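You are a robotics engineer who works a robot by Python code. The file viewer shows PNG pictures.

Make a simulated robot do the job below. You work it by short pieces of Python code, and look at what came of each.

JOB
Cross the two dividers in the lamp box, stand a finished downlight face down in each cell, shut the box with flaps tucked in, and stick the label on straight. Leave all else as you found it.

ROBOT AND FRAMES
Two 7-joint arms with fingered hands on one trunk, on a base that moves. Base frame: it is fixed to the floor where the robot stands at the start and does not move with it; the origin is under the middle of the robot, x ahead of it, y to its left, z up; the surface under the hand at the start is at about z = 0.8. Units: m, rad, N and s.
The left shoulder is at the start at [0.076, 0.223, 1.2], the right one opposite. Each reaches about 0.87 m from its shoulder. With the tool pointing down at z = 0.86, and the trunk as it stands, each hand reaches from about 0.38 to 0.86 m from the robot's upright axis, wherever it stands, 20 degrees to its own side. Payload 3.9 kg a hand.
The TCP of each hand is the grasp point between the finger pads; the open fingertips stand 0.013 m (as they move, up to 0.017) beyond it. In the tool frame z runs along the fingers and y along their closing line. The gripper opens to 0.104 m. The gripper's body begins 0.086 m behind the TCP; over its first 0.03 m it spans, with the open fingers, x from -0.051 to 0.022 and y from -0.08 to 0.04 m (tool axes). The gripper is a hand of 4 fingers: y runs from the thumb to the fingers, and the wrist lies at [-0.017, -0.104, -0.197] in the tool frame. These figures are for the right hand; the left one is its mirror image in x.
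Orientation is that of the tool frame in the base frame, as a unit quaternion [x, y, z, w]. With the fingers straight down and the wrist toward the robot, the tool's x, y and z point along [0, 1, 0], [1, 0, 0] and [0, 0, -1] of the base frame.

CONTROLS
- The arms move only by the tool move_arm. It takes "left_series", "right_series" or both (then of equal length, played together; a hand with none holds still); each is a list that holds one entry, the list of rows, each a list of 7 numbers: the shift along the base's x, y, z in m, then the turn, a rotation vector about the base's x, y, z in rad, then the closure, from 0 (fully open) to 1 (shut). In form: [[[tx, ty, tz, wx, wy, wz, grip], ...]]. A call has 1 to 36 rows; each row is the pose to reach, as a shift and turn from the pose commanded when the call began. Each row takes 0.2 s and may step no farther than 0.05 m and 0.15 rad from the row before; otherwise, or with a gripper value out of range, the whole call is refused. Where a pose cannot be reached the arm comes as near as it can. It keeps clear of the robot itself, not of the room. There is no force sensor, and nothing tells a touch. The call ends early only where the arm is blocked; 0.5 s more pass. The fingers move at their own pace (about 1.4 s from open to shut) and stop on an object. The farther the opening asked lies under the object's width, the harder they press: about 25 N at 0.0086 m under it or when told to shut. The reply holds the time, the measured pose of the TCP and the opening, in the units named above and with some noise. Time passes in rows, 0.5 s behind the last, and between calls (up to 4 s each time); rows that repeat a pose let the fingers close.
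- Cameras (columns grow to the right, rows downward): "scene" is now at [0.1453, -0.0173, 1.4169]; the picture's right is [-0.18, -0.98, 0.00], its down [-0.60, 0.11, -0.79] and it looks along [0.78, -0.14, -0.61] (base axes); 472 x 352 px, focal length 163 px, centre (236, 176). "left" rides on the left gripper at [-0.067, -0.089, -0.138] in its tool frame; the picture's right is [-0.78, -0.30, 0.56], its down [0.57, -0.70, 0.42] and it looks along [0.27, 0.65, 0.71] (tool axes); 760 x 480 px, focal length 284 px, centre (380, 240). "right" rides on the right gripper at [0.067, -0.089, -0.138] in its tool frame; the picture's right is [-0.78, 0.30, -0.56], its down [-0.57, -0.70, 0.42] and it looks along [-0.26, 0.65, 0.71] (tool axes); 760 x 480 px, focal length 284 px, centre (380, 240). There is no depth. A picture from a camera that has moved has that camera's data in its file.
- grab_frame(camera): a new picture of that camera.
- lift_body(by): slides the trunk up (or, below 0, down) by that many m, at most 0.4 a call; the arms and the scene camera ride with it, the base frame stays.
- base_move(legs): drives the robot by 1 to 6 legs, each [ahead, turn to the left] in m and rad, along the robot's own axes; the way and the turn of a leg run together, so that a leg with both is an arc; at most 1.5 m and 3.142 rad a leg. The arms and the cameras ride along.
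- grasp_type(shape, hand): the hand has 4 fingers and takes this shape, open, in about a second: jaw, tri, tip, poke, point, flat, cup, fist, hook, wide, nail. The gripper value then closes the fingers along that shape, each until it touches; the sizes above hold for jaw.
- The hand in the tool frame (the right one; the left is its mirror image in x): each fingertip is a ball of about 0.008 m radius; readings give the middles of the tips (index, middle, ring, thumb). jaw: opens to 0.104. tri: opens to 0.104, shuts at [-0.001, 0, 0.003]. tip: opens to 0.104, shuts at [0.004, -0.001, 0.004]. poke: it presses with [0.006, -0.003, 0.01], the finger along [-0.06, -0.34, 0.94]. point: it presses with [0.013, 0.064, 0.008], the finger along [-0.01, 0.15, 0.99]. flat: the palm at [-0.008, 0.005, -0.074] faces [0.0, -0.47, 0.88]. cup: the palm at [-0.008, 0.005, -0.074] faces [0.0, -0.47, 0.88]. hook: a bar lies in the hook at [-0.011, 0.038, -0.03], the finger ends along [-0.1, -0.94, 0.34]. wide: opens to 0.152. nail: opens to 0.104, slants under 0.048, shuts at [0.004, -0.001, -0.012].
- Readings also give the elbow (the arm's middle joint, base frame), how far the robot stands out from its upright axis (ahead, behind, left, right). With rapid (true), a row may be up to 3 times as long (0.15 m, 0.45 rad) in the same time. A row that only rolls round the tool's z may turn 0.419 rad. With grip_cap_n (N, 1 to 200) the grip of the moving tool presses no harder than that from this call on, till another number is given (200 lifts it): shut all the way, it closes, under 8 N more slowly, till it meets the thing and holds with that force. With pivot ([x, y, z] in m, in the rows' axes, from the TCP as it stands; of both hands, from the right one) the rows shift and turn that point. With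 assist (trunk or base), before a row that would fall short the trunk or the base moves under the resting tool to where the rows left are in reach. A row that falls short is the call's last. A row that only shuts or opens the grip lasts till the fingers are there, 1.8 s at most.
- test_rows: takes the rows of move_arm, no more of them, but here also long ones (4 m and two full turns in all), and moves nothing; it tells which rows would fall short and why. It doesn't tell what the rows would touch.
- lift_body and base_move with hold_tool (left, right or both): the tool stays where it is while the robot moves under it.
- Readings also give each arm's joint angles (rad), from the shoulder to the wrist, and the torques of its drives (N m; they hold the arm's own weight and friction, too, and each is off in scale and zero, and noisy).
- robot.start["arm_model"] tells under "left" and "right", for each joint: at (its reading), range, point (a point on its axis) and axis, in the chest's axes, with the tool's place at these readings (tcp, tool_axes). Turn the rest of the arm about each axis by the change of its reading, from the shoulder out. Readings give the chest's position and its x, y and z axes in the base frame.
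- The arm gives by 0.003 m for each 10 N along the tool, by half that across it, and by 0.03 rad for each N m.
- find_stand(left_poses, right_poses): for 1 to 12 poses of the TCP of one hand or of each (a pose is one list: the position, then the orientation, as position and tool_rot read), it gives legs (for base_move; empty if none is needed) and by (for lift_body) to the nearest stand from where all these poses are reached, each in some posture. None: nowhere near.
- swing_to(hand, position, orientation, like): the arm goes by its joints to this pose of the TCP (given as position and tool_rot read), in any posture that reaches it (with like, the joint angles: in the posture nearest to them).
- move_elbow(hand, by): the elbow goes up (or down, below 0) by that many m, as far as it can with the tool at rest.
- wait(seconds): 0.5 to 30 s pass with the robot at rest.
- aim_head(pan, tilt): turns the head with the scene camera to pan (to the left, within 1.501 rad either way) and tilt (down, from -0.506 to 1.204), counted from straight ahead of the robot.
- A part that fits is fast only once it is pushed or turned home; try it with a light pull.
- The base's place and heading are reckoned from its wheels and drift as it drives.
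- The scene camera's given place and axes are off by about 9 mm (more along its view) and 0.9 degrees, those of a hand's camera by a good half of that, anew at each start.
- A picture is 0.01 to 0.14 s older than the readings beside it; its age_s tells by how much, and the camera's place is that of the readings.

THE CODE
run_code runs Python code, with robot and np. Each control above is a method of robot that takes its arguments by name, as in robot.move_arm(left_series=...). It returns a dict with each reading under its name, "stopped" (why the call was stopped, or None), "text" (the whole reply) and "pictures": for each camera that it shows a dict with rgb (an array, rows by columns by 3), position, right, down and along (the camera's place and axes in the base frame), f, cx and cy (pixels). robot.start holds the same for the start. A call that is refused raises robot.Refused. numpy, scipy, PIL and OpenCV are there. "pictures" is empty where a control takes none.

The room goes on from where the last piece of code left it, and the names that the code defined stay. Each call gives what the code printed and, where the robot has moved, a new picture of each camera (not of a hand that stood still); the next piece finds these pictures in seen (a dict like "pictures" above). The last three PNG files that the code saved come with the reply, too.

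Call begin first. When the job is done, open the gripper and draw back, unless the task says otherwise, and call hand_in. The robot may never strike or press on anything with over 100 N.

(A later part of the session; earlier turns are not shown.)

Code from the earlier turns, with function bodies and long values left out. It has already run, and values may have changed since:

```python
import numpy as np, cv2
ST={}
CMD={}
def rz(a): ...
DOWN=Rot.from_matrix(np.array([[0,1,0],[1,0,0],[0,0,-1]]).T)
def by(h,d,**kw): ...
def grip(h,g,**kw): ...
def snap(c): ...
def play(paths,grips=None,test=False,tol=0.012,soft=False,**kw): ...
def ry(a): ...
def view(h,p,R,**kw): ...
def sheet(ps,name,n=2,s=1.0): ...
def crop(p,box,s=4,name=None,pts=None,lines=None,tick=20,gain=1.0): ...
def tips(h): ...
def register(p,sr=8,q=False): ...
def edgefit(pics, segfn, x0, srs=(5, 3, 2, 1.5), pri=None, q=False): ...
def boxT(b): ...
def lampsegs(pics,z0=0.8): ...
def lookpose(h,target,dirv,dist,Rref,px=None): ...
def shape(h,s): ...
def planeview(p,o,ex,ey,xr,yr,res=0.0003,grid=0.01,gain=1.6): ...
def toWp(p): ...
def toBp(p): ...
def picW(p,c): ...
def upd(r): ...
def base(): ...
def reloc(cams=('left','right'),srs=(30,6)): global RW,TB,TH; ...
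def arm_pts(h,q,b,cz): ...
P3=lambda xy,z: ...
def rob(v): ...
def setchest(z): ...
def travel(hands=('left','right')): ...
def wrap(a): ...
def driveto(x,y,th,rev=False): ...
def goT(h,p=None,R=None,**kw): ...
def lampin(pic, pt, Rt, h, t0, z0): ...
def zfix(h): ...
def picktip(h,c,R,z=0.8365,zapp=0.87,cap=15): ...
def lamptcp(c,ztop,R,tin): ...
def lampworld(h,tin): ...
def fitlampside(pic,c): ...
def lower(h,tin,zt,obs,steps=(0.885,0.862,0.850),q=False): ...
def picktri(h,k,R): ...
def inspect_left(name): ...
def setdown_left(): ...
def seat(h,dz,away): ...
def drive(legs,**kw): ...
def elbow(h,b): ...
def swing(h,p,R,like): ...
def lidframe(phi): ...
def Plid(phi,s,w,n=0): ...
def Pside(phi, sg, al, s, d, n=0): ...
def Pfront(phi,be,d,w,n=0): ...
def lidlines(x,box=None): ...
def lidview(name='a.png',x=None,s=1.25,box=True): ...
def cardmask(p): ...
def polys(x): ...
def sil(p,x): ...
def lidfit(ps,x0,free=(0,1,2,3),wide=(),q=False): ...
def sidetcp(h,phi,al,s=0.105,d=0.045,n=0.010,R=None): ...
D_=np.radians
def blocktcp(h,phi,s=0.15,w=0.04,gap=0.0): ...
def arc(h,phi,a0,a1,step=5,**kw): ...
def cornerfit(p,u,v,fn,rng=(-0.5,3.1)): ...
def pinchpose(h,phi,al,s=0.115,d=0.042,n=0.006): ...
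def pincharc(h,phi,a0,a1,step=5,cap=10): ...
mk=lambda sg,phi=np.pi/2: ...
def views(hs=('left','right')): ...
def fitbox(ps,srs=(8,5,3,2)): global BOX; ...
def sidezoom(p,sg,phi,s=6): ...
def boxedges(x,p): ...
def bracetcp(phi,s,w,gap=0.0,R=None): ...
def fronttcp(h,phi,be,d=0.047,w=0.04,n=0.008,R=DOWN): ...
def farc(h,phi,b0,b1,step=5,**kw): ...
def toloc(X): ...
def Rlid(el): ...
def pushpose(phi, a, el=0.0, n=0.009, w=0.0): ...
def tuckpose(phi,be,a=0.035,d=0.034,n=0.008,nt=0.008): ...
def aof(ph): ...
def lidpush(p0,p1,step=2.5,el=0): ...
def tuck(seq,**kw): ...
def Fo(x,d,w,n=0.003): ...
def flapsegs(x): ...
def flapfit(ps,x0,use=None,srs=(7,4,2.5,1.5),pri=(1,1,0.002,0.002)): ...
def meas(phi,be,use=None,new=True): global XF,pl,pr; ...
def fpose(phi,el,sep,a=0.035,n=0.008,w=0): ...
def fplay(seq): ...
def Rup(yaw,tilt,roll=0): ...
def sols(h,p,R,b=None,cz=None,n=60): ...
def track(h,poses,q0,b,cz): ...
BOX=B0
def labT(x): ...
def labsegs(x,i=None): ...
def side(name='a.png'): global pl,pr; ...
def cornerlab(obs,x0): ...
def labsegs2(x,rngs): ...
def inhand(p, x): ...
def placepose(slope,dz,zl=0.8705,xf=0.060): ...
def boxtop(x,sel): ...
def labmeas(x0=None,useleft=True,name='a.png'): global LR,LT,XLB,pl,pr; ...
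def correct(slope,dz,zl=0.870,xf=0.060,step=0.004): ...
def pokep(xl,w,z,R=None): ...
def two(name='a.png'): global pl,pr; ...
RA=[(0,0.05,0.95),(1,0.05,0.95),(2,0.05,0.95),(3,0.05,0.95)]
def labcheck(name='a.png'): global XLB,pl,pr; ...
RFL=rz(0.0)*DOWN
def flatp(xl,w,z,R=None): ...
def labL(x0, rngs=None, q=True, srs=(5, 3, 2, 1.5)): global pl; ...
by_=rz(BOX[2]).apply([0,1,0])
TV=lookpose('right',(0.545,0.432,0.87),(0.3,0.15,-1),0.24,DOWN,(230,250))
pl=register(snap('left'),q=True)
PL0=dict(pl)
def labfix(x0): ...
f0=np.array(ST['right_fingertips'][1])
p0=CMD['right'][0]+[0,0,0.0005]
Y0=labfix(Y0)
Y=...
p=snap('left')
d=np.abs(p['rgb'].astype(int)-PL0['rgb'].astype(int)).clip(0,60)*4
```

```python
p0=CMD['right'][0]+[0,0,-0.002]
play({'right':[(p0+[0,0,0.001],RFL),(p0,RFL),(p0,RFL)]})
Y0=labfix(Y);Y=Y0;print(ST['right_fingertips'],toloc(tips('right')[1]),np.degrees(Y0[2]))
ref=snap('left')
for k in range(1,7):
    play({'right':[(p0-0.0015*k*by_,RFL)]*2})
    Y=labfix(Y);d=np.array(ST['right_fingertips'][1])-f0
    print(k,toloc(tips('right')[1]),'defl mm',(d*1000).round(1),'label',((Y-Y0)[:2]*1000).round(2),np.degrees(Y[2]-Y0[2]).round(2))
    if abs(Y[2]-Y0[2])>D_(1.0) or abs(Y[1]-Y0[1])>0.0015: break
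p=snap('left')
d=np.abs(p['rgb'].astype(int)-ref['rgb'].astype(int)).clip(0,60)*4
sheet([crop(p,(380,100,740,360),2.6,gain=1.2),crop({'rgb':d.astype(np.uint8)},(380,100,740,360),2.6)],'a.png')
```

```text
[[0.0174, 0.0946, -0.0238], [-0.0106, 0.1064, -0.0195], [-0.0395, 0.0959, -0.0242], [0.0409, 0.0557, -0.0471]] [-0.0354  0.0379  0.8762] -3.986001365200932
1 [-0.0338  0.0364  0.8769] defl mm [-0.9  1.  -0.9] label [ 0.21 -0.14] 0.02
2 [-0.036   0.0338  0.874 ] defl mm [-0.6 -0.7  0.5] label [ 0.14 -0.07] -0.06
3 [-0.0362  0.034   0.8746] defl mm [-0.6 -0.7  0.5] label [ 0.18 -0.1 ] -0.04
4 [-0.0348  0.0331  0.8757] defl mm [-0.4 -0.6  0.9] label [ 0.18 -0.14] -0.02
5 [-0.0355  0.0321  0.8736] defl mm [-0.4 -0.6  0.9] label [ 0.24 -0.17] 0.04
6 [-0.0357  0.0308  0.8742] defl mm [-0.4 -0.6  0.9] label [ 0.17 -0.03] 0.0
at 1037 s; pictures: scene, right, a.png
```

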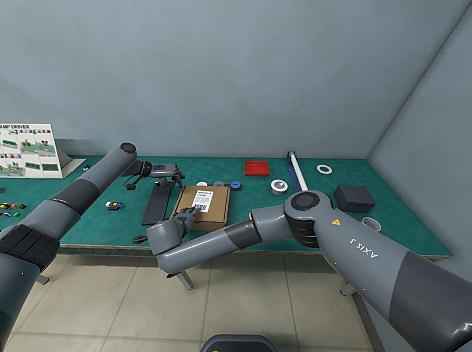

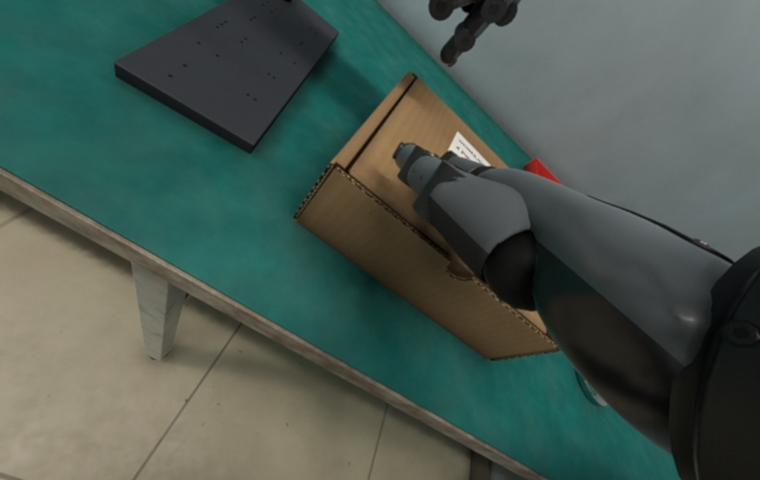

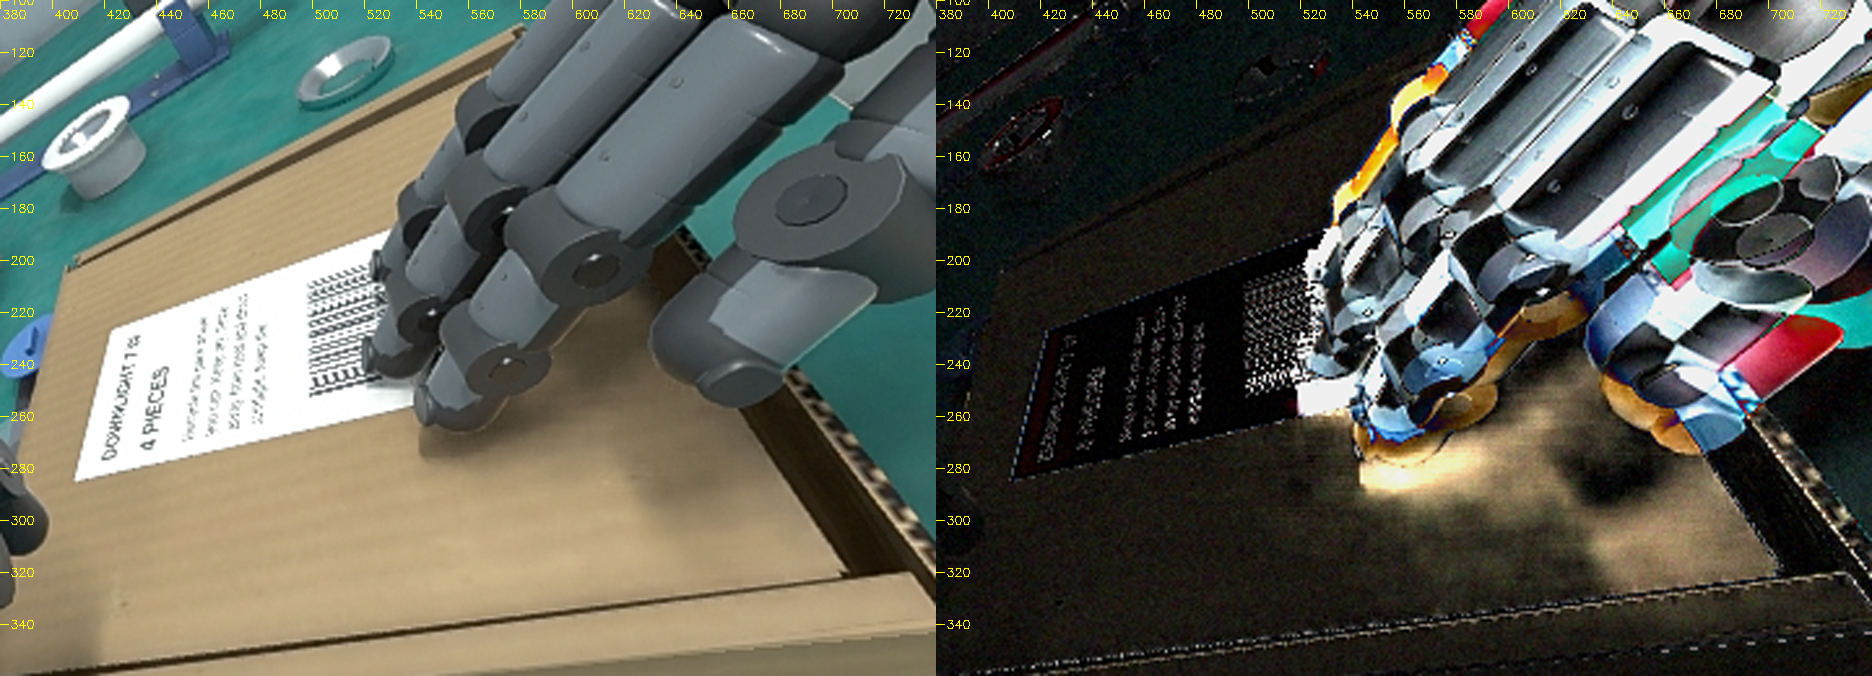

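```python
by('right',[0,0,0.03],step=0.005)
goT('right',np.array([0.46,0.40,0.97]),DOWN)
shape('right','nail');grip('right',0.62,grip_cap_n=10);upd(robot.wait(seconds=1.0));print(ST['right_fingertips'],ST['right_width'])
RN=rz(1.3)*ry(0.06)*DOWN
NT=np.array(ST['right_fingertips'][0])
def nailp(xl,w,z): return boxT(BOX)(np.array([xl,w,z]))-RN.apply(NT)
goT('right',nailp(-0.032,0.062,0.94),RN,astep=0.08)
goT('right',nailp(-0.032,0.062,0.888),RN,step=0.01)
upd(robot.wait(seconds=0.5));print([toloc(t) for t in tips('right')],ST['right_joint angles'])
sheet([crop(snap('left'),(400,100,660,340),3.7,gain=1.5),crop(snap('right'),(270,170,510,410),3.7,gain=1.5)],'a.png')
```

```text
right pos [0.397  0.4717 0.8828] err mm [ 1.4 -1.  -0.6] roterr [ 0.002 -0.001 -0.003] w 0.096 t 1038.1
right pos [0.4593 0.4006 0.9694] err mm [-0.7  0.6 -0.6] roterr [ 0.002 -0.001 -0.001] w 0.0375 t 1042.7
[[0.0096, 0.0256, -0.0112], [-0.0109, -0.0031, -0.046], [-0.0303, -0.0075, -0.0543], [0.0002, -0.0281, -0.0131]] 0.0391
[array([-0.0308,  0.0613,  0.8894]), array([-0.0175,  0.0304,  0.9258]), array([0.0003, 0.0218, 0.9343]), array([-0.0349,  0.0071,  0.8944])] [1.365, 0.138, -1.503, 1.049, 1.531, -0.693, -0.127]
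at 1050 s; pictures: scene, right, a.png
```

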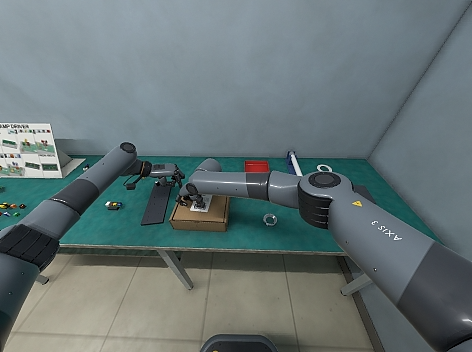

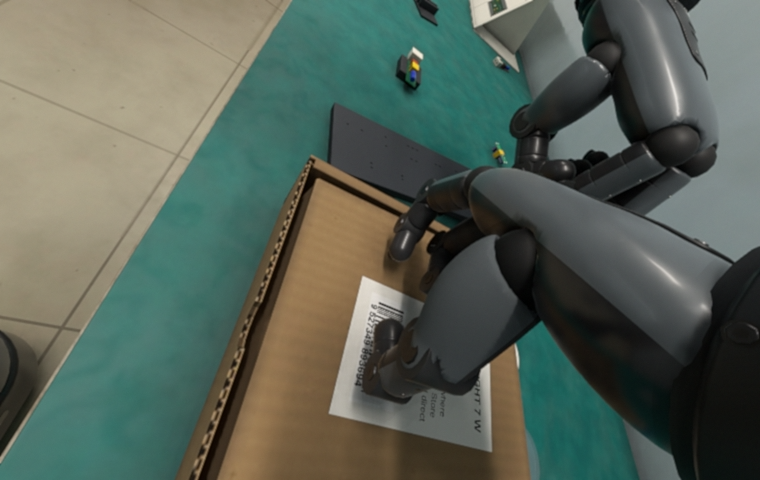

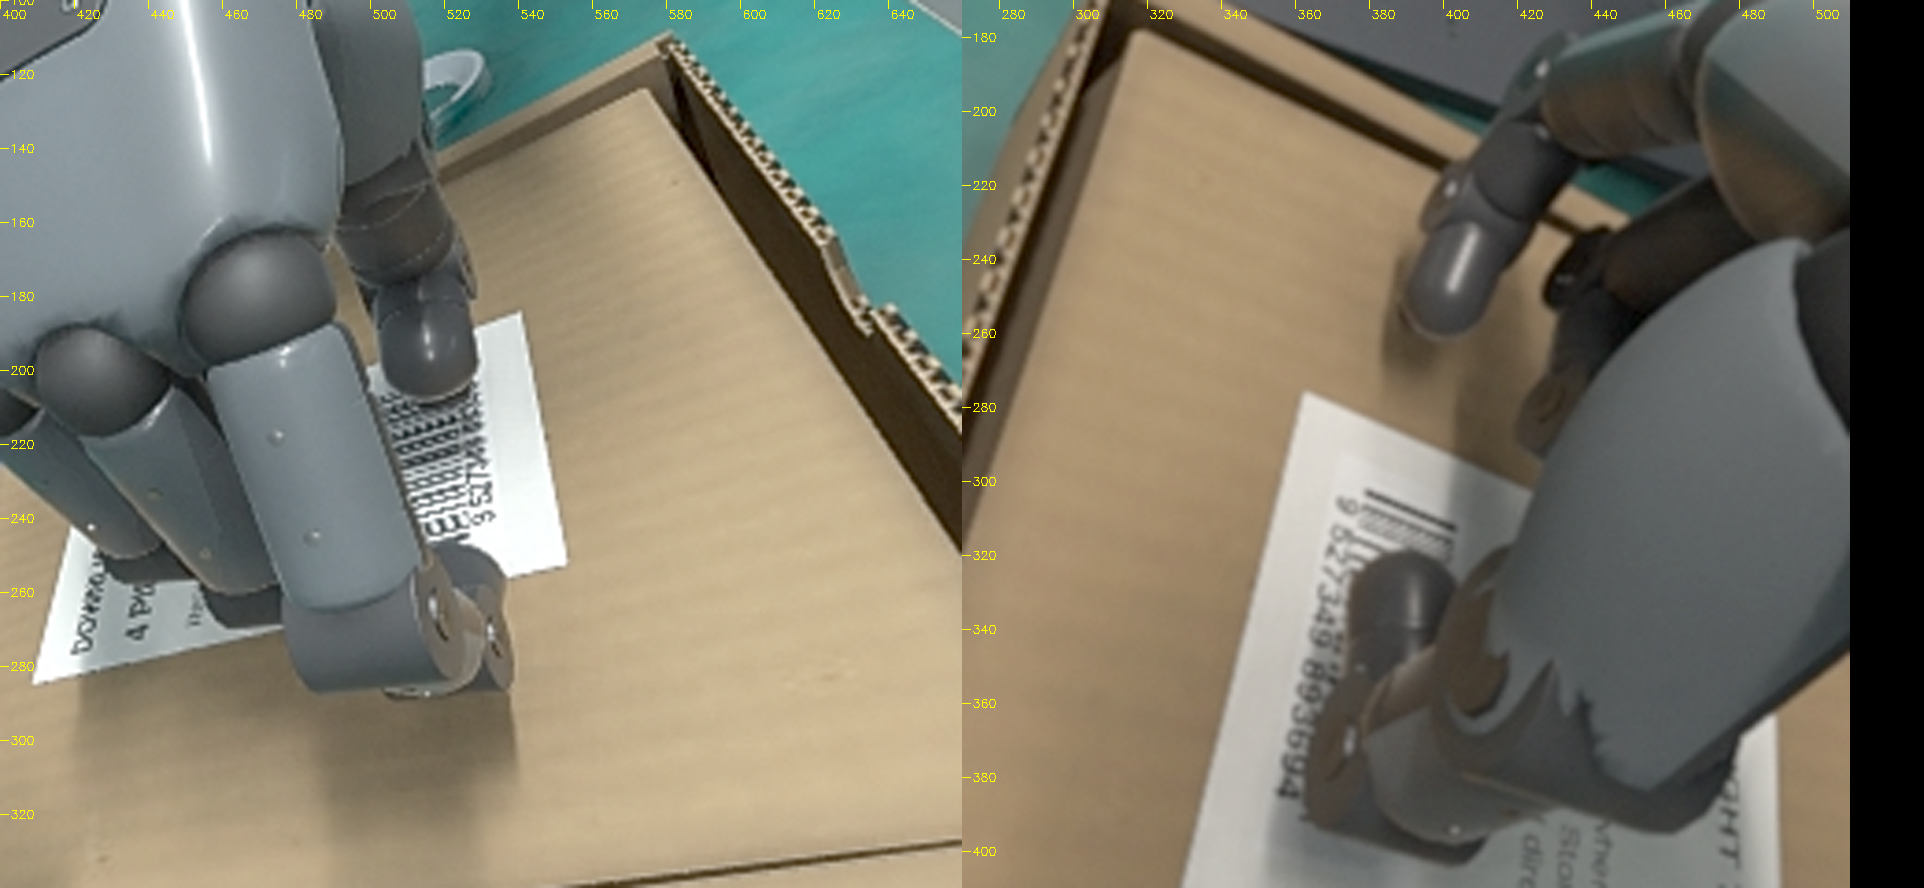

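```python
pl=register(snap('left'),q=True);PL0=dict(pl)
def labfix(x0):
    p=dict(PL0);p['rgb']=snap('left')['rgb']
    def full(y):
        c=boxT(BOX)(np.array([y[0],y[1],0.870+0.034*(y[0]-0.006)]));return np.r_[c,BOX[2]+y[2],-0.034,0]
    return edgefit([p],lambda y,i:labsegs2(full(y),[(0,0.03,0.4),(2,0.05,0.95),(3,0.6,0.97),(1,0.78,0.97)]),x0,(4,2.5,1.5),q=True)
Y0=labfix(Y);print(Y0[:2]*1000,np.degrees(Y0[2]))
f0=np.array(ST['right_fingertips'][0]);p0=CMD['right'][0]+[0,0,-0.005]
goT('right',p0,RN,step=0.002)
for k in range(1,12):
    play({'right':[(p0+[0,0,-0.0007*k],RN)]*2})
    d=np.array(ST['right_fingertips'][0])-f0
    print(k,(d*1000).round(1),toloc(tips('right')[0]),(labfix(Y0)-Y0).round(4))
    if np.linalg.norm(d)>0.0003: break
crop(snap('right'),(330,210,470,350),6,'a.png',gain=1.5)
```

```text
[10.4832  3.1831] -3.7746342610192216
1 [0. 0. 0.] [-0.0307  0.0606  0.8824] [ 0.      0.0002 -0.0011]
2 [0. 0. 0.] [-0.0297  0.06    0.8818] [ 0.      0.0001 -0.001 ]
3 [0. 0. 0.] [-0.0302  0.0604  0.8815] [ 0.      0.0002 -0.002 ]
4 [0. 0. 0.] [-0.031   0.0609  0.8808] [ 0.      0.0002 -0.003 ]
5 [0. 0. 0.] [-0.0303  0.0613  0.8802] [ 0.      0.0002 -0.0027]
6 [0. 0. 0.] [-0.0303  0.0613  0.8803] [ 0.      0.0003 -0.0027]
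7 [0. 0. 0.] [-0.0302  0.0612  0.8785] [ 0.      0.0002 -0.0012]
8 [0. 0. 0.] [-0.0304  0.0613  0.8786] [ 0.      0.0002 -0.0012]
9 [0. 0. 0.] [-0.0309  0.0605  0.8774] [ 0.      0.0002 -0.0015]
10 [ 1.   0.1 -0.4] [-0.0304  0.0599  0.8758] [ 0.      0.0002 -0.0024]
at 1056 s; pictures: scene, right, a.png
```

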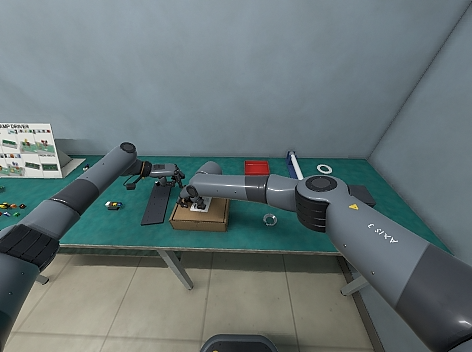

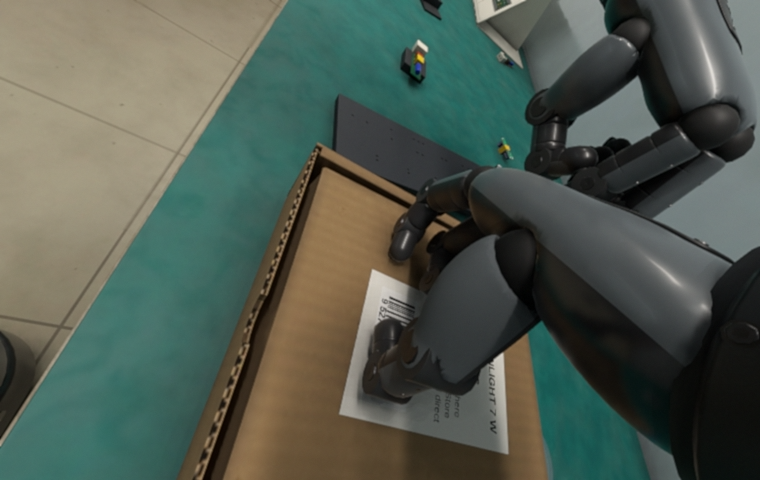

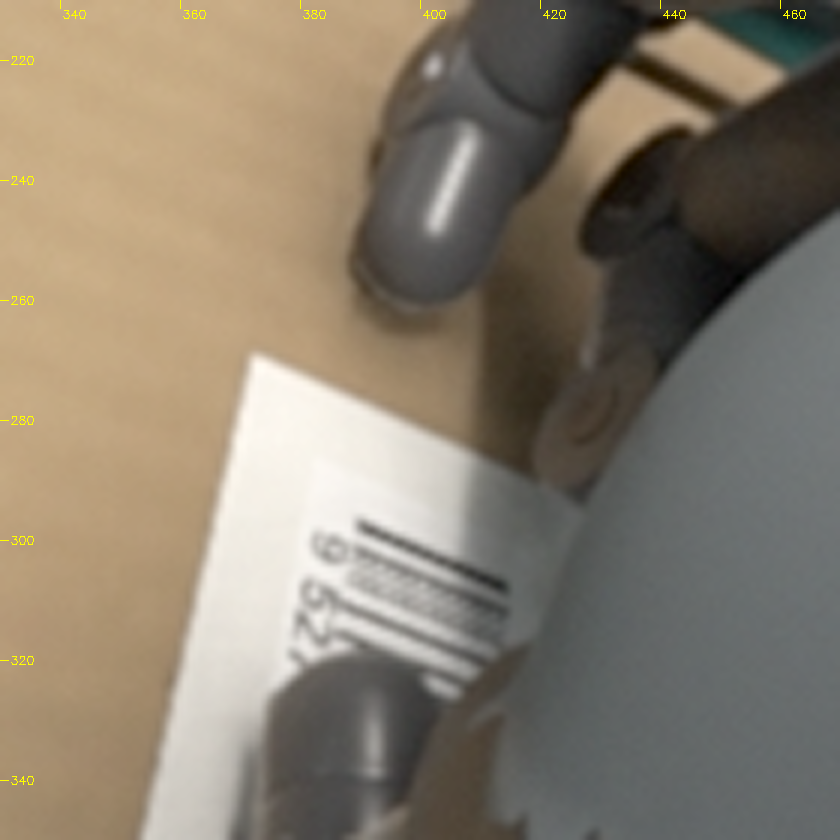

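```python
p0=CMD['right'][0]+[0,0,-0.0004];Y0=labfix(Y0);Y=Y0;ref=snap('left');ims=[]
for k in range(1,14):
    play({'right':[(p0-0.0015*k*by_,RN)]*2})
    Y=labfix(Y);d=np.array(ST['right_fingertips'][0])-f0
    print(k,toloc(tips('right')[0]),'defl mm',(d*1000).round(1),'label',((Y-Y0)[:2]*1000).round(2),np.degrees(Y[2]-Y0[2]).round(2))
    if k>=6: ims.append(crop(snap('right'),(350,220,450,310),4,gain=1.5))
    if abs(Y[2]-Y0[2])>D_(1.0) or abs(Y[1]-Y0[1])>0.001 or np.linalg.norm(d)>0.004: break
p=snap('left')
d=np.abs(p['rgb'].astype(int)-ref['rgb'].astype(int)).clip(0,60)*4
sheet([crop(p,(380,100,740,360),2.6,gain=1.2),crop({'rgb':d.astype(np.uint8)},(380,100,740,360),2.6)],'a.png')
if ims: sheet(ims,'b.png',4)
```

```text
1 [-0.0304  0.0594  0.8756] defl mm [ 1.   0.1 -0.4] label [-0.02  0.19] -0.1
2 [-0.0305  0.0579  0.8785] defl mm [ 1.   0.1 -0.4] label [-0.02 -0.13] 0.03
3 [-0.0309  0.0563  0.8771] defl mm [ 1.   0.1 -0.4] label [-0.01 -0.1 ] 0.01
4 [-0.0304  0.056   0.8776] defl mm [ 1.   0.1 -0.4] label [-0.03  0.1 ] -0.07
5 [-0.0303  0.0545  0.8772] defl mm [ 1.   0.1 -0.4] label [ 0.   -0.02] -0.0
6 [-0.0305  0.0534  0.8767] defl mm [ 1.   0.1 -0.4] label [ 0.   -0.22] 0.11
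7 [-0.0318  0.0518  0.8771] defl mm [ 1.   0.1 -0.4] label [0.01 0.  ] 0.09
8 [-0.0295  0.0501  0.8745] defl mm [ 0.   1.6 -0.1] label [ 0.03 -0.09] 0.07
9 [-0.0316  0.0502  0.8759] defl mm [ 0.   1.6 -0.1] label [ 0.02 -0.16] 0.04
10 [-0.0292  0.0491  0.8749] defl mm [ 0.   1.6 -0.1] label [ 0.08 -0.39] 0.18
11 [-0.0301  0.048   0.8784] defl mm [ 0.2  1.7 -1.3] label [ 0.11 -0.46] 0.01
12 [-0.0305  0.046   0.8757] defl mm [0.1 1.9 0.9] label [-0.07 -1.2 ] 0.25
at 1065 s; pictures: scene, right, a.png, b.png
```

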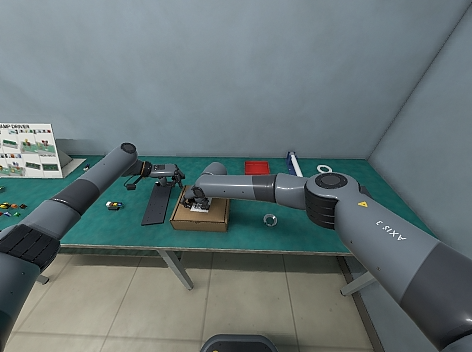

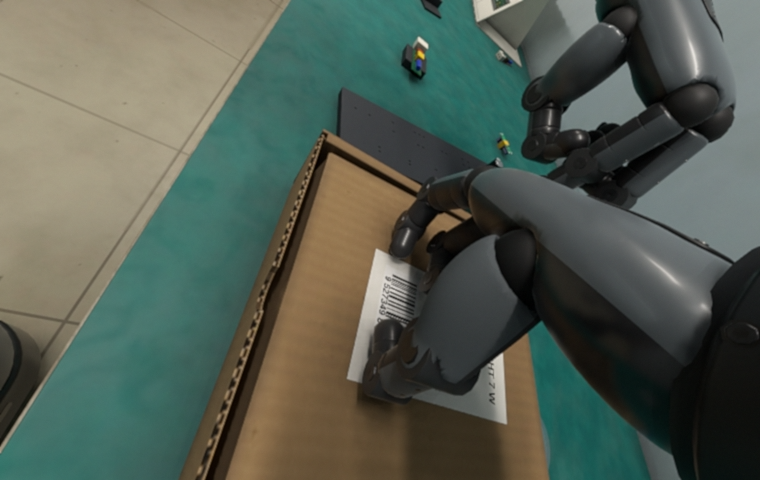

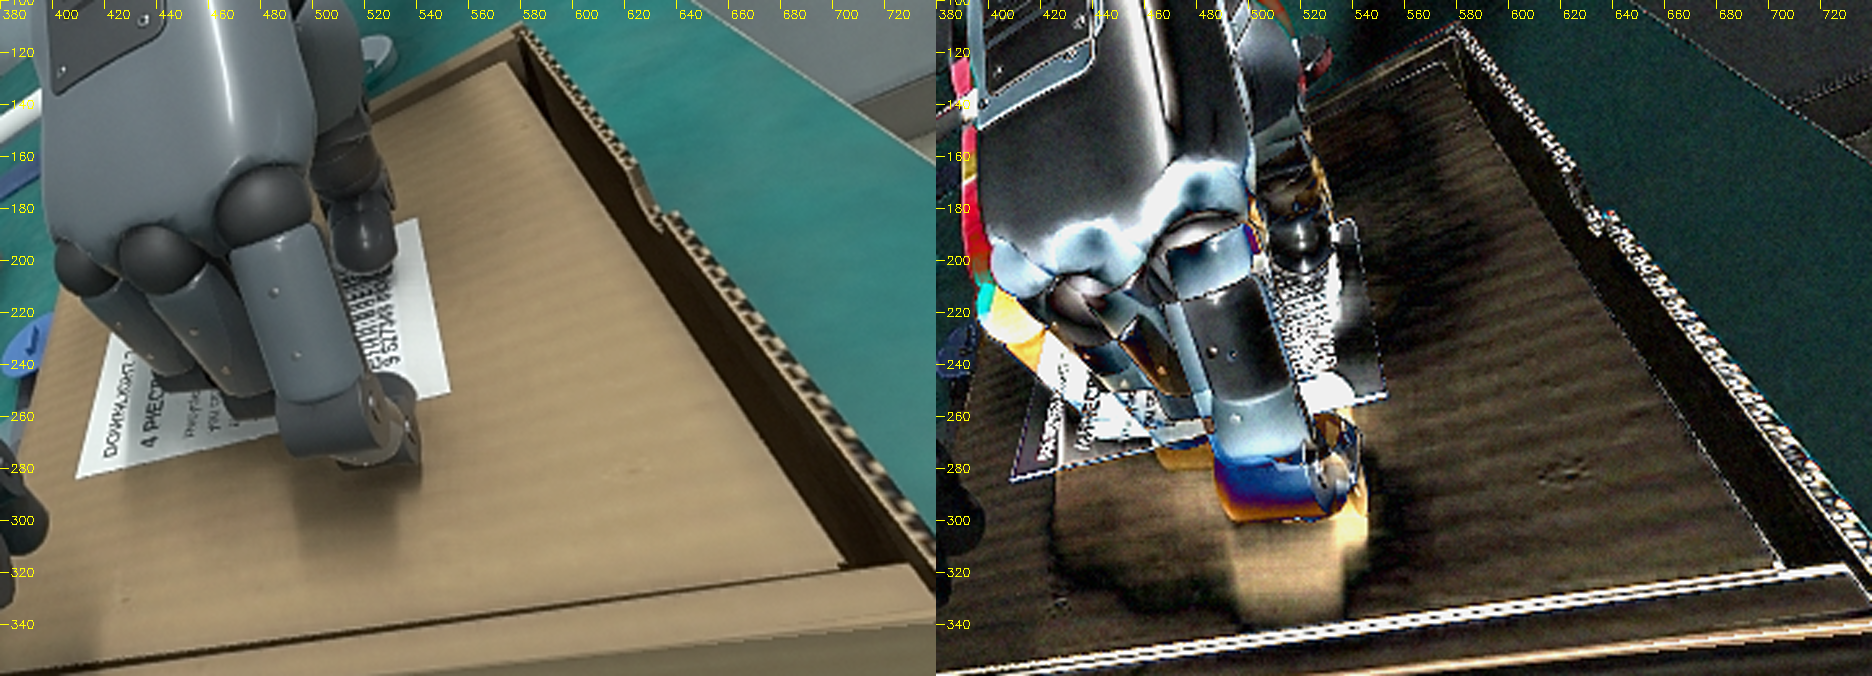

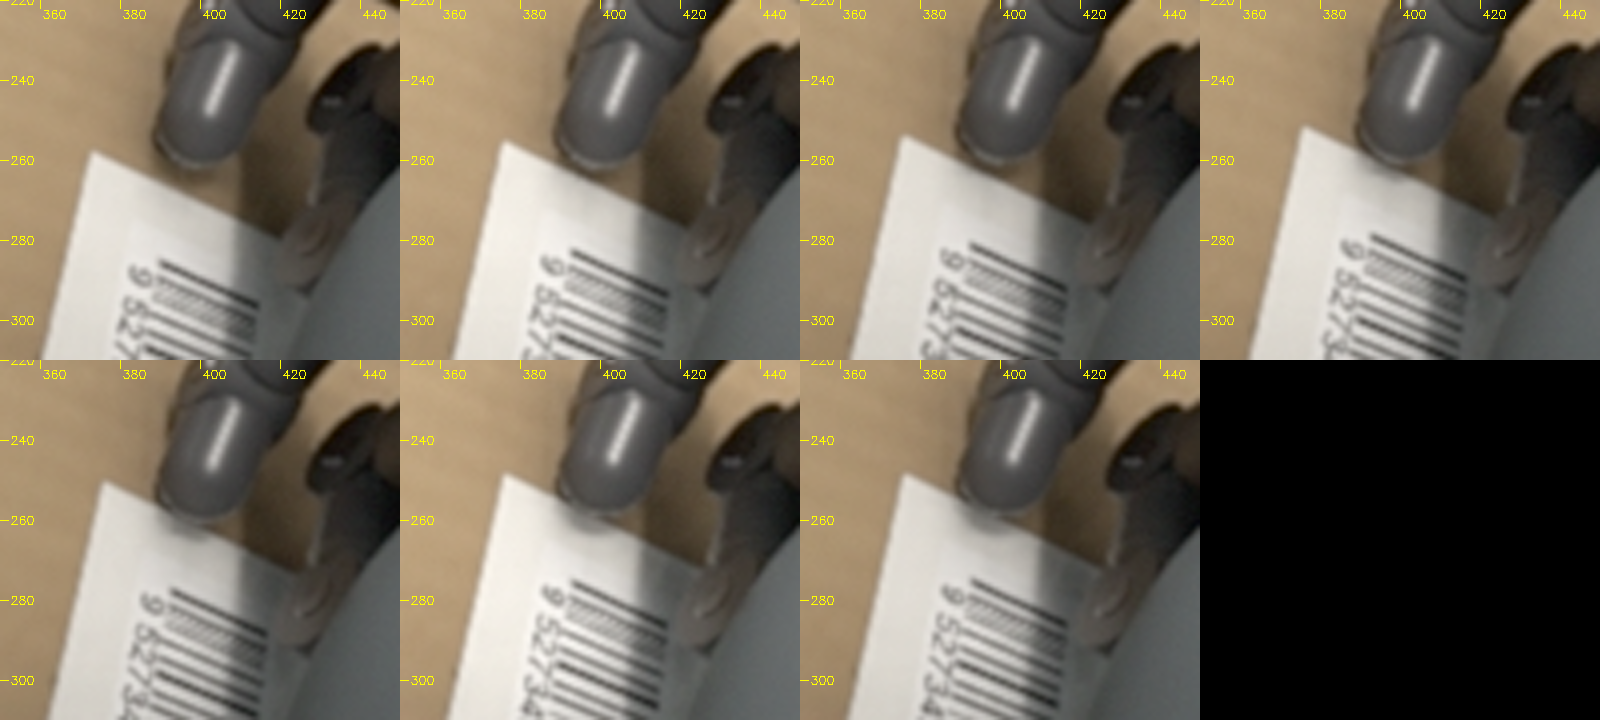

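```python
p0=CMD['right'][0]
goT('right',p0+0.009*by_+[0,0,0.001],RN,step=0.002)
by('right',[0,0,0.06],step=0.01)
goT('right',np.array([0.50,0.36,0.99]),DOWN,astep=0.08)
shape('right','jaw');grip('right',0.9,grip_cap_n=25)
pv=view('right',*TV,astep=0.06)
labcheck()
```

```text
right pos [0.5079 0.4554 0.9273] err mm [-0.5 -2.   0.3] roterr [ 0.001 -0.     0.001] w 0.0399 t 1067.6
right pos [0.5024 0.3573 0.9899] err mm [ 2.4 -2.7 -0.1] roterr [-0.001  0.003  0.003] w 0.0104 t 1074.3
edgefit n 151 med 0.03 inl 0.97
edgefit n 120 med 0.03 inl 1.0
[ 0.537   0.4308 -0.0167] 
 [[ 0.0686  0.0363  0.8719]
 [ 0.0647 -0.0401  0.8733]
 [-0.0485 -0.0345  0.8686]
 [-0.0447  0.0418  0.8671]] yaw rel deg -2.8 slope,roll [-2.4 -1.1]
at 1076 s; pictures: scene, right, a.png
```

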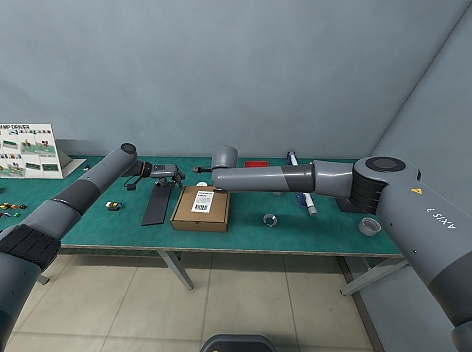

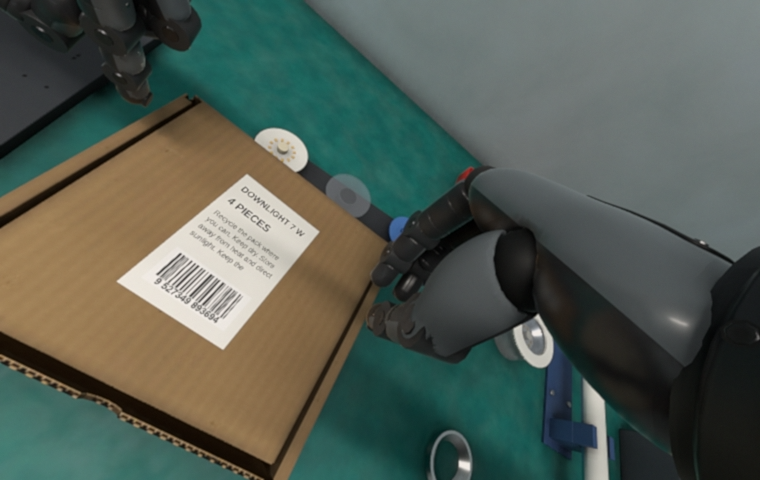

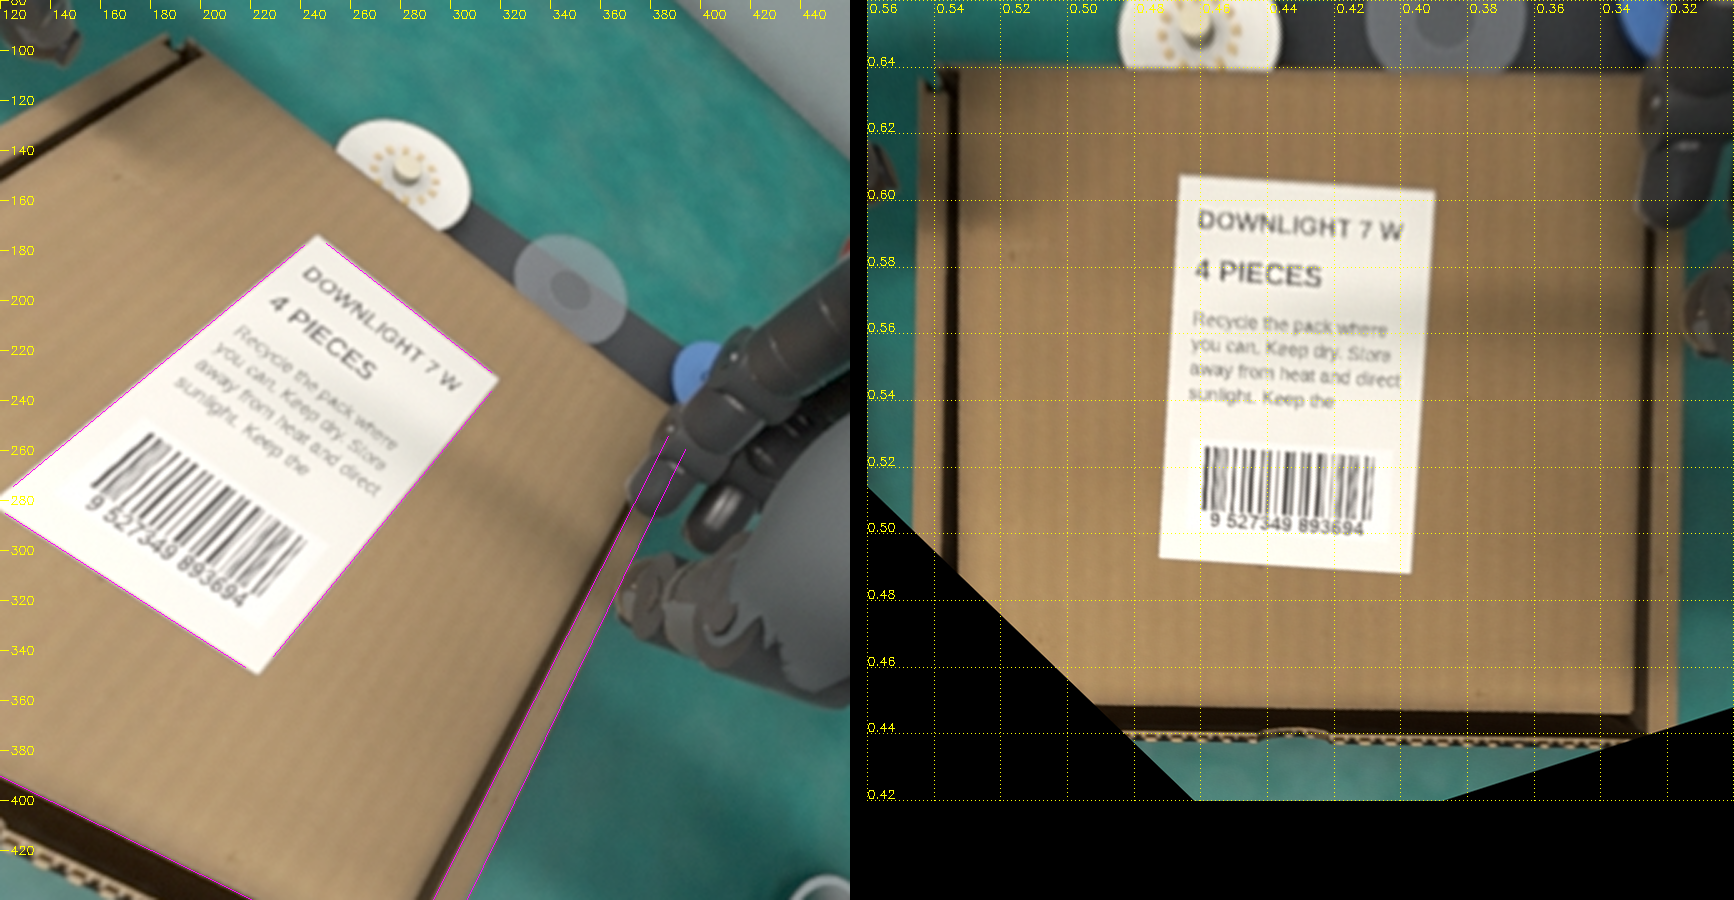

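```python
BOX[:3]=[0.5370,0.4305,-0.0175]
pl=register(snap('left'),q=True);PL0=dict(pl)
def relfit(z0,rngs=[(0,0.03,0.4),(2,0.05,0.95),(3,0.6,0.97),(1,0.78,0.97)]):
    p=dict(PL0);p['rgb']=snap('left')['rgb']
    zt=0.8712
    SB=np.array([[[-0.085,0.1147,zt],[0.06,0.1147,zt]],[[-0.085,0.106,zt],[0.06,0.106,zt]],[[-0.09,-0.095,0.8665],[-0.09,0.085,0.8665]]])
    xb=edgefit([p],lambda x,i:boxT(np.r_[x,BOX[3:]])(SB),z0[:3],(4,2.5,1.5),q=True)
    def full(y):
        c=boxT(np.r_[xb,BOX[3:]])(np.array([y[0],y[1],0.870+0.036*(y[0]-0.006)]));return np.r_[c,xb[2]+y[2],-0.036,0]
    y=edgefit([p],lambda y,i:labsegs2(full(y),rngs),z0[3:],(4,2.5,1.5),q=True)
    return np.r_[xb,y]
Z=relfit(np.r_[BOX[:3],0.01,0.001,D_(-2.8)],RA);print(Z[:2]*1000,np.degrees(Z[2]),Z[3:5]*1000,np.degrees(Z[5]))
goT('right',np.array([0.48,0.38,0.98]),DOWN,astep=0.06)
shape('right','nail');grip('right',0.62,grip_cap_n=10);upd(robot.wait(seconds=1.0));print(ST['right_fingertips'])
goT('right',nailp(-0.033,0.054,0.94),RN,astep=0.08)
goT('right',nailp(-0.033,0.054,0.884),RN,step=0.008)
upd(robot.wait(seconds=0.5))
f0=np.array(ST['right_fingertips'][0]);p0=CMD['right'][0]+[0,0,-0.003]
goT('right',p0,RN,step=0.002)
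for k in range(1,12):
    play({'right':[(p0+[0,0,-0.0006*k],RN)]*2})
    d=np.array(ST['right_fingertips'][0])-f0
    if np.linalg.norm(d)>0.0003: break
print(k,(d*1000).round(1),[toloc(t) for t in tips('right')[[0,3]]],CMD['right'][0])
Z0_=relfit(Z);print(Z0_[:2]*1000,np.degrees(Z0_[2]),Z0_[3:5]*1000,np.degrees(Z0_[5]))
crop(snap('right'),(330,210,470,350),6,'a.png',gain=1.5)
```

```text
[537.3342 430.404 ] -0.7457829715558302 [9.7388 0.8971] -1.9900938000083062
right pos [0.4837 0.3783 0.9794] err mm [ 3.7 -1.7 -0.6] roterr [0.004 0.002 0.   ] w 0.0411 t 1079.7
[[0.0099, 0.0259, -0.0129], [-0.0109, -0.0031, -0.0459], [-0.0302, -0.0068, -0.0533], [0.0004, -0.028, -0.013]]
11 [0.6 1.2 0.3] [array([-0.0311,  0.0552,  0.877 ]), array([-0.0349, -0.0006,  0.8806])] [0.5072 0.4572 0.8648]
[537.5262 430.6338] -0.7390369400869858 [9.78   1.1982] -2.444279585050112
at 1093 s; pictures: scene, right, a.png
```

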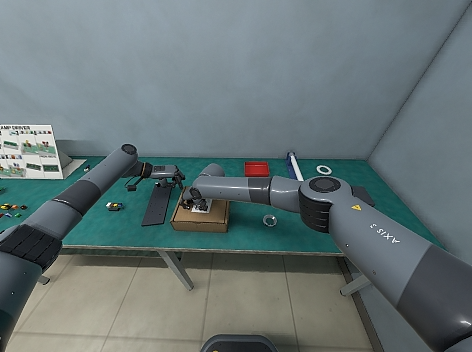

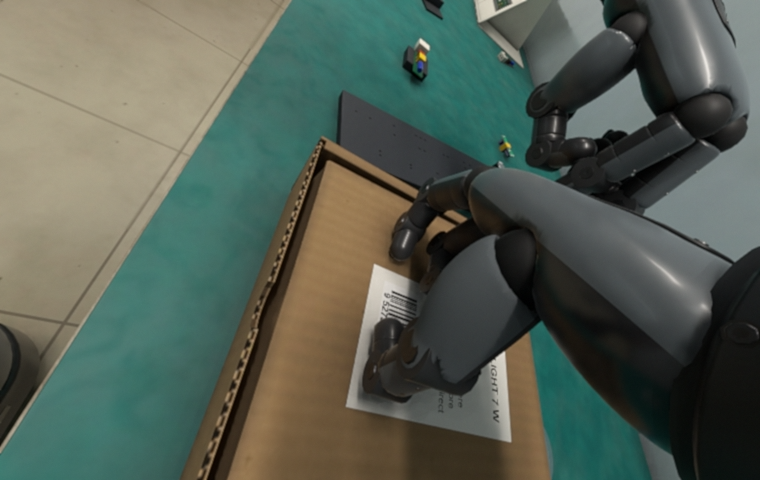

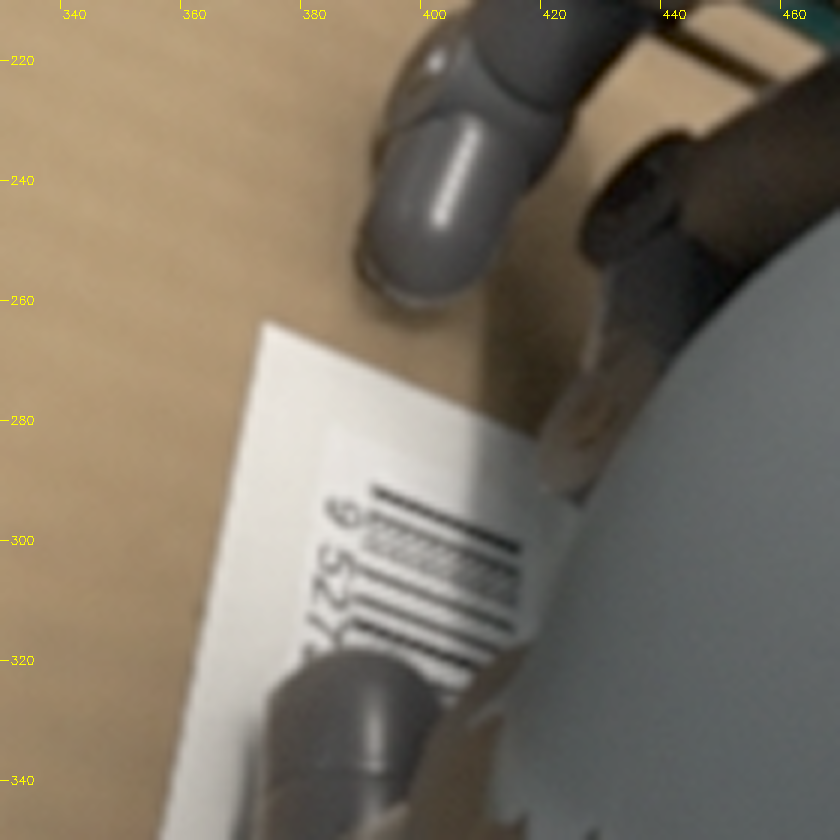

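```python
by_=rz(BOX[2]).apply([0,1,0]);p0=CMD['right'][0]+[0,0,-0.0002];Z=Z0_;ims=[]
def nstep(dy,wait=0.5):
    global Z
    play({'right':[(CMD['right'][0]-dy*by_,RN)]*2})
    if wait: upd(robot.wait(seconds=wait))
    Z=relfit(Z);d=np.array(ST['right_fingertips'][0])-f0
    print(toloc(tips('right')[0]),'defl',(d*1000).round(1),'box',((Z-Z0_)[:2]*1000).round(1),np.degrees(Z[2]-Z0_[2]).round(2),'label',((Z-Z0_)[3:5]*1000).round(1),np.degrees(Z[5]).round(2))
    ims.append(crop(snap('right'),(350,220,450,310),4,gain=1.5))
goT('right',p0,RN)
for k in range(10):
    nstep(0.0015)
    if abs(Z[5]-Z0_[5])>D_(0.8) or abs(Z[1]-Z0_[1])>0.001: break
sheet(ims[-8:],'b.png',4)
```

```text
[-0.0301  0.0531  0.8761] defl [0.5 1.6 1.8] box [ 0.2 -0.2] -0.01 label [-0.   0.1] -2.52
[-0.031   0.0511  0.8768] defl [0.4 0.  0.1] box [ 0.2 -0.1] -0.0 label [-0.   0.2] -2.52
[-0.0321  0.0494  0.8757] defl [0.  0.7 1.4] box [ 0.1 -0.1] 0.0 label [0.  0.2] -2.57
[-0.0336  0.0484  0.8761] defl [0.7 0.3 1. ] box [ 0.1 -0.2] -0.02 label [0.  0.1] -2.52
[-0.0336  0.0476  0.8762] defl [0.7 0.3 1. ] box [ 0.2 -0.2] -0.01 label [-0.   0.1] -2.55
[-0.0322  0.0458  0.8771] defl [1.1 1.5 0.4] box [ 0.  -0.2] -0.0 label [ 0.  -0.2] -2.4
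[-0.0322  0.0458  0.8774] defl [1.1 1.5 0.4] box [ 0.2 -0.2] -0.01 label [-0.  -0.3] -2.22
[-0.0319  0.0429  0.8759] defl [0.3 1.8 1.3] box [ 0.2 -0.2] 0.01 label [-0.2 -1.8] -1.52
at 1103 s; pictures: scene, right, b.png
```

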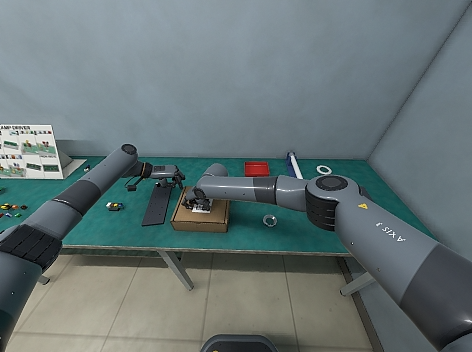

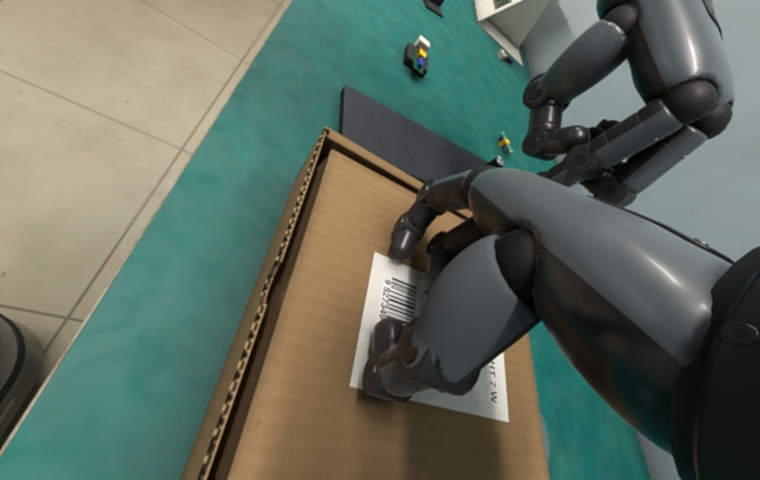

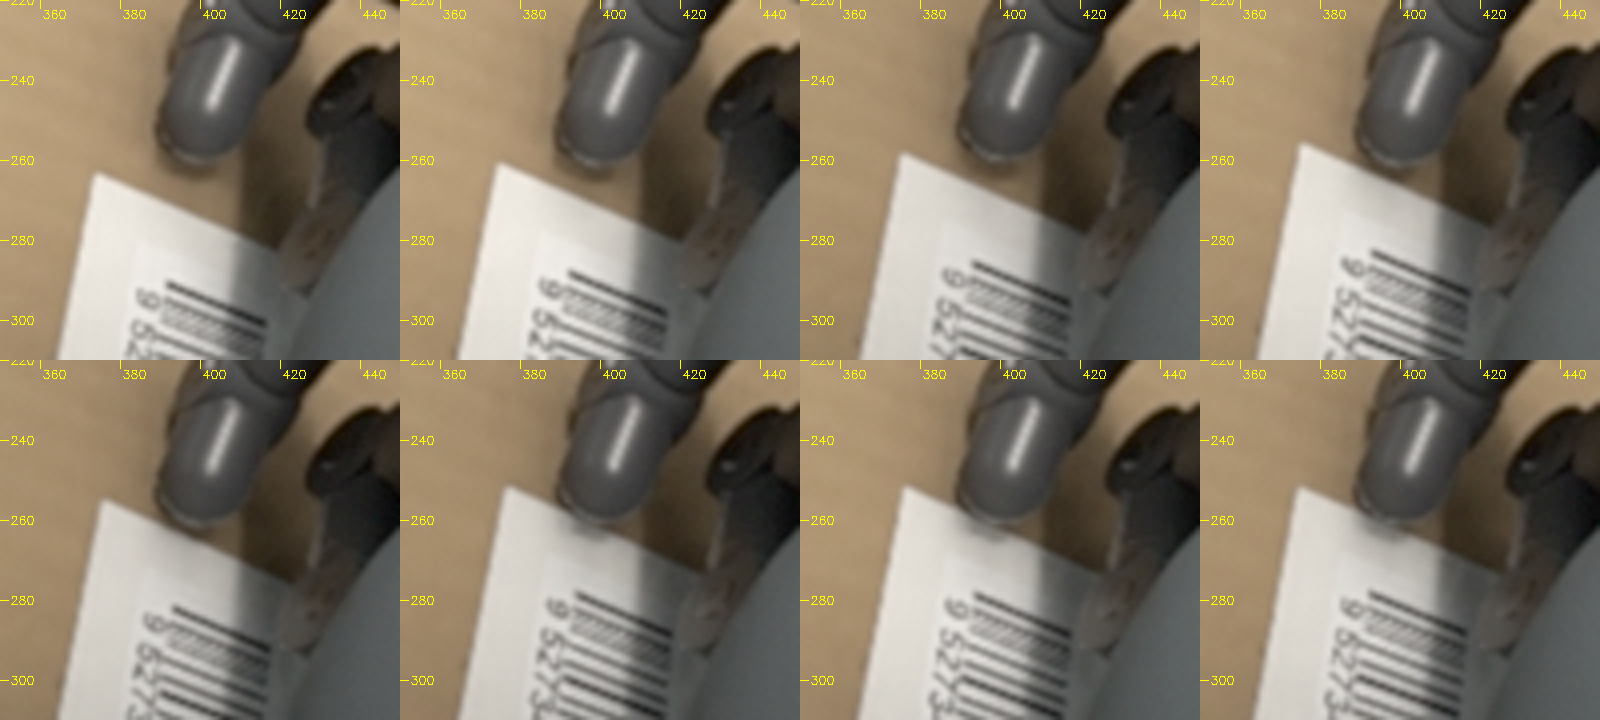

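```python
ims=[]
Z=relfit(Z);print(np.degrees(Z[5]))
for k in range(10):
    if Z[5]>D_(-0.1) or abs(Z[1]-Z0_[1])>0.001: break
    nstep(0.0007)
p0=CMD['right'][0]
goT('right',p0+0.006*by_+[0,0,0.0015],RN,step=0.001)
by('right',[0,0,0.06],step=0.01)
Z=relfit(Z);print(Z[3:5],np.degrees(Z[5]))
goT('right',np.array([0.50,0.36,0.99]),DOWN,astep=0.08)
pv=view('right',*TV,astep=0.06)
labcheck()
```

```text
-1.5469310445294473
[-0.0321  0.0409  0.8765] defl [ 0.  -0.5  0.8] box [ 0.1 -0.2] 0.01 label [-0.2 -2.9] -1.13
[-0.031   0.0415  0.8777] defl [-0.2  0.   0.7] box [ 0.1 -0.2] 0.0 label [-0.2 -3. ] -0.93
[-0.0314  0.0391  0.8769] defl [-0.2  0.   0.7] box [ 0.1 -0.3] -0.01 label [-0.2 -3.7] -0.73
[-0.0323  0.0382  0.8766] defl [-0.2  0.   0.7] box [ 0.1 -0.2] -0.01 label [-0.3 -4.7] -0.46
[-0.0323  0.0382  0.8766] defl [-0.2  0.   0.7] box [ 0.1 -0.2] 0.0 label [-0.3 -4.7] -0.39
[-0.0318  0.0369  0.8762] defl [ 0.7 -0.2  1. ] box [ 0.4 -0.2] 0.0 label [-0.4 -5.2] -0.2
[-0.0311  0.0391  0.8765] defl [-0.2  0.9  0.6] box [ 0.3 -0.1] 0.01 label [-0.4 -5.2] -0.23
[-0.0311  0.0385  0.8768] defl [-0.2  0.9  0.6] box [ 0.3 -0.3] -0.01 label [-0.4 -5.4] -0.08
right pos [0.5094 0.445  0.9255] err mm [ 2.5 -0.7 -0.6] roterr [-0.002  0.002  0.003] w 0.0405 t 1114.7
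[ 0.0094 -0.0045] 0.10907122903890093
edgefit n 162 med 0.03 inl 1.0
edgefit n 119 med 0.05 inl 1.0
[ 0.5374  0.4304 -0.0139] 
 [[ 0.0667  0.033   0.8718]
 [ 0.0661 -0.0435  0.8732]
 [-0.0473 -0.0427  0.8684]
 [-0.0467  0.0338  0.867 ]] yaw rel deg -0.41 slope,roll [-2.4 -1.1]
at 1120 s; pictures: scene, right, a.png
```

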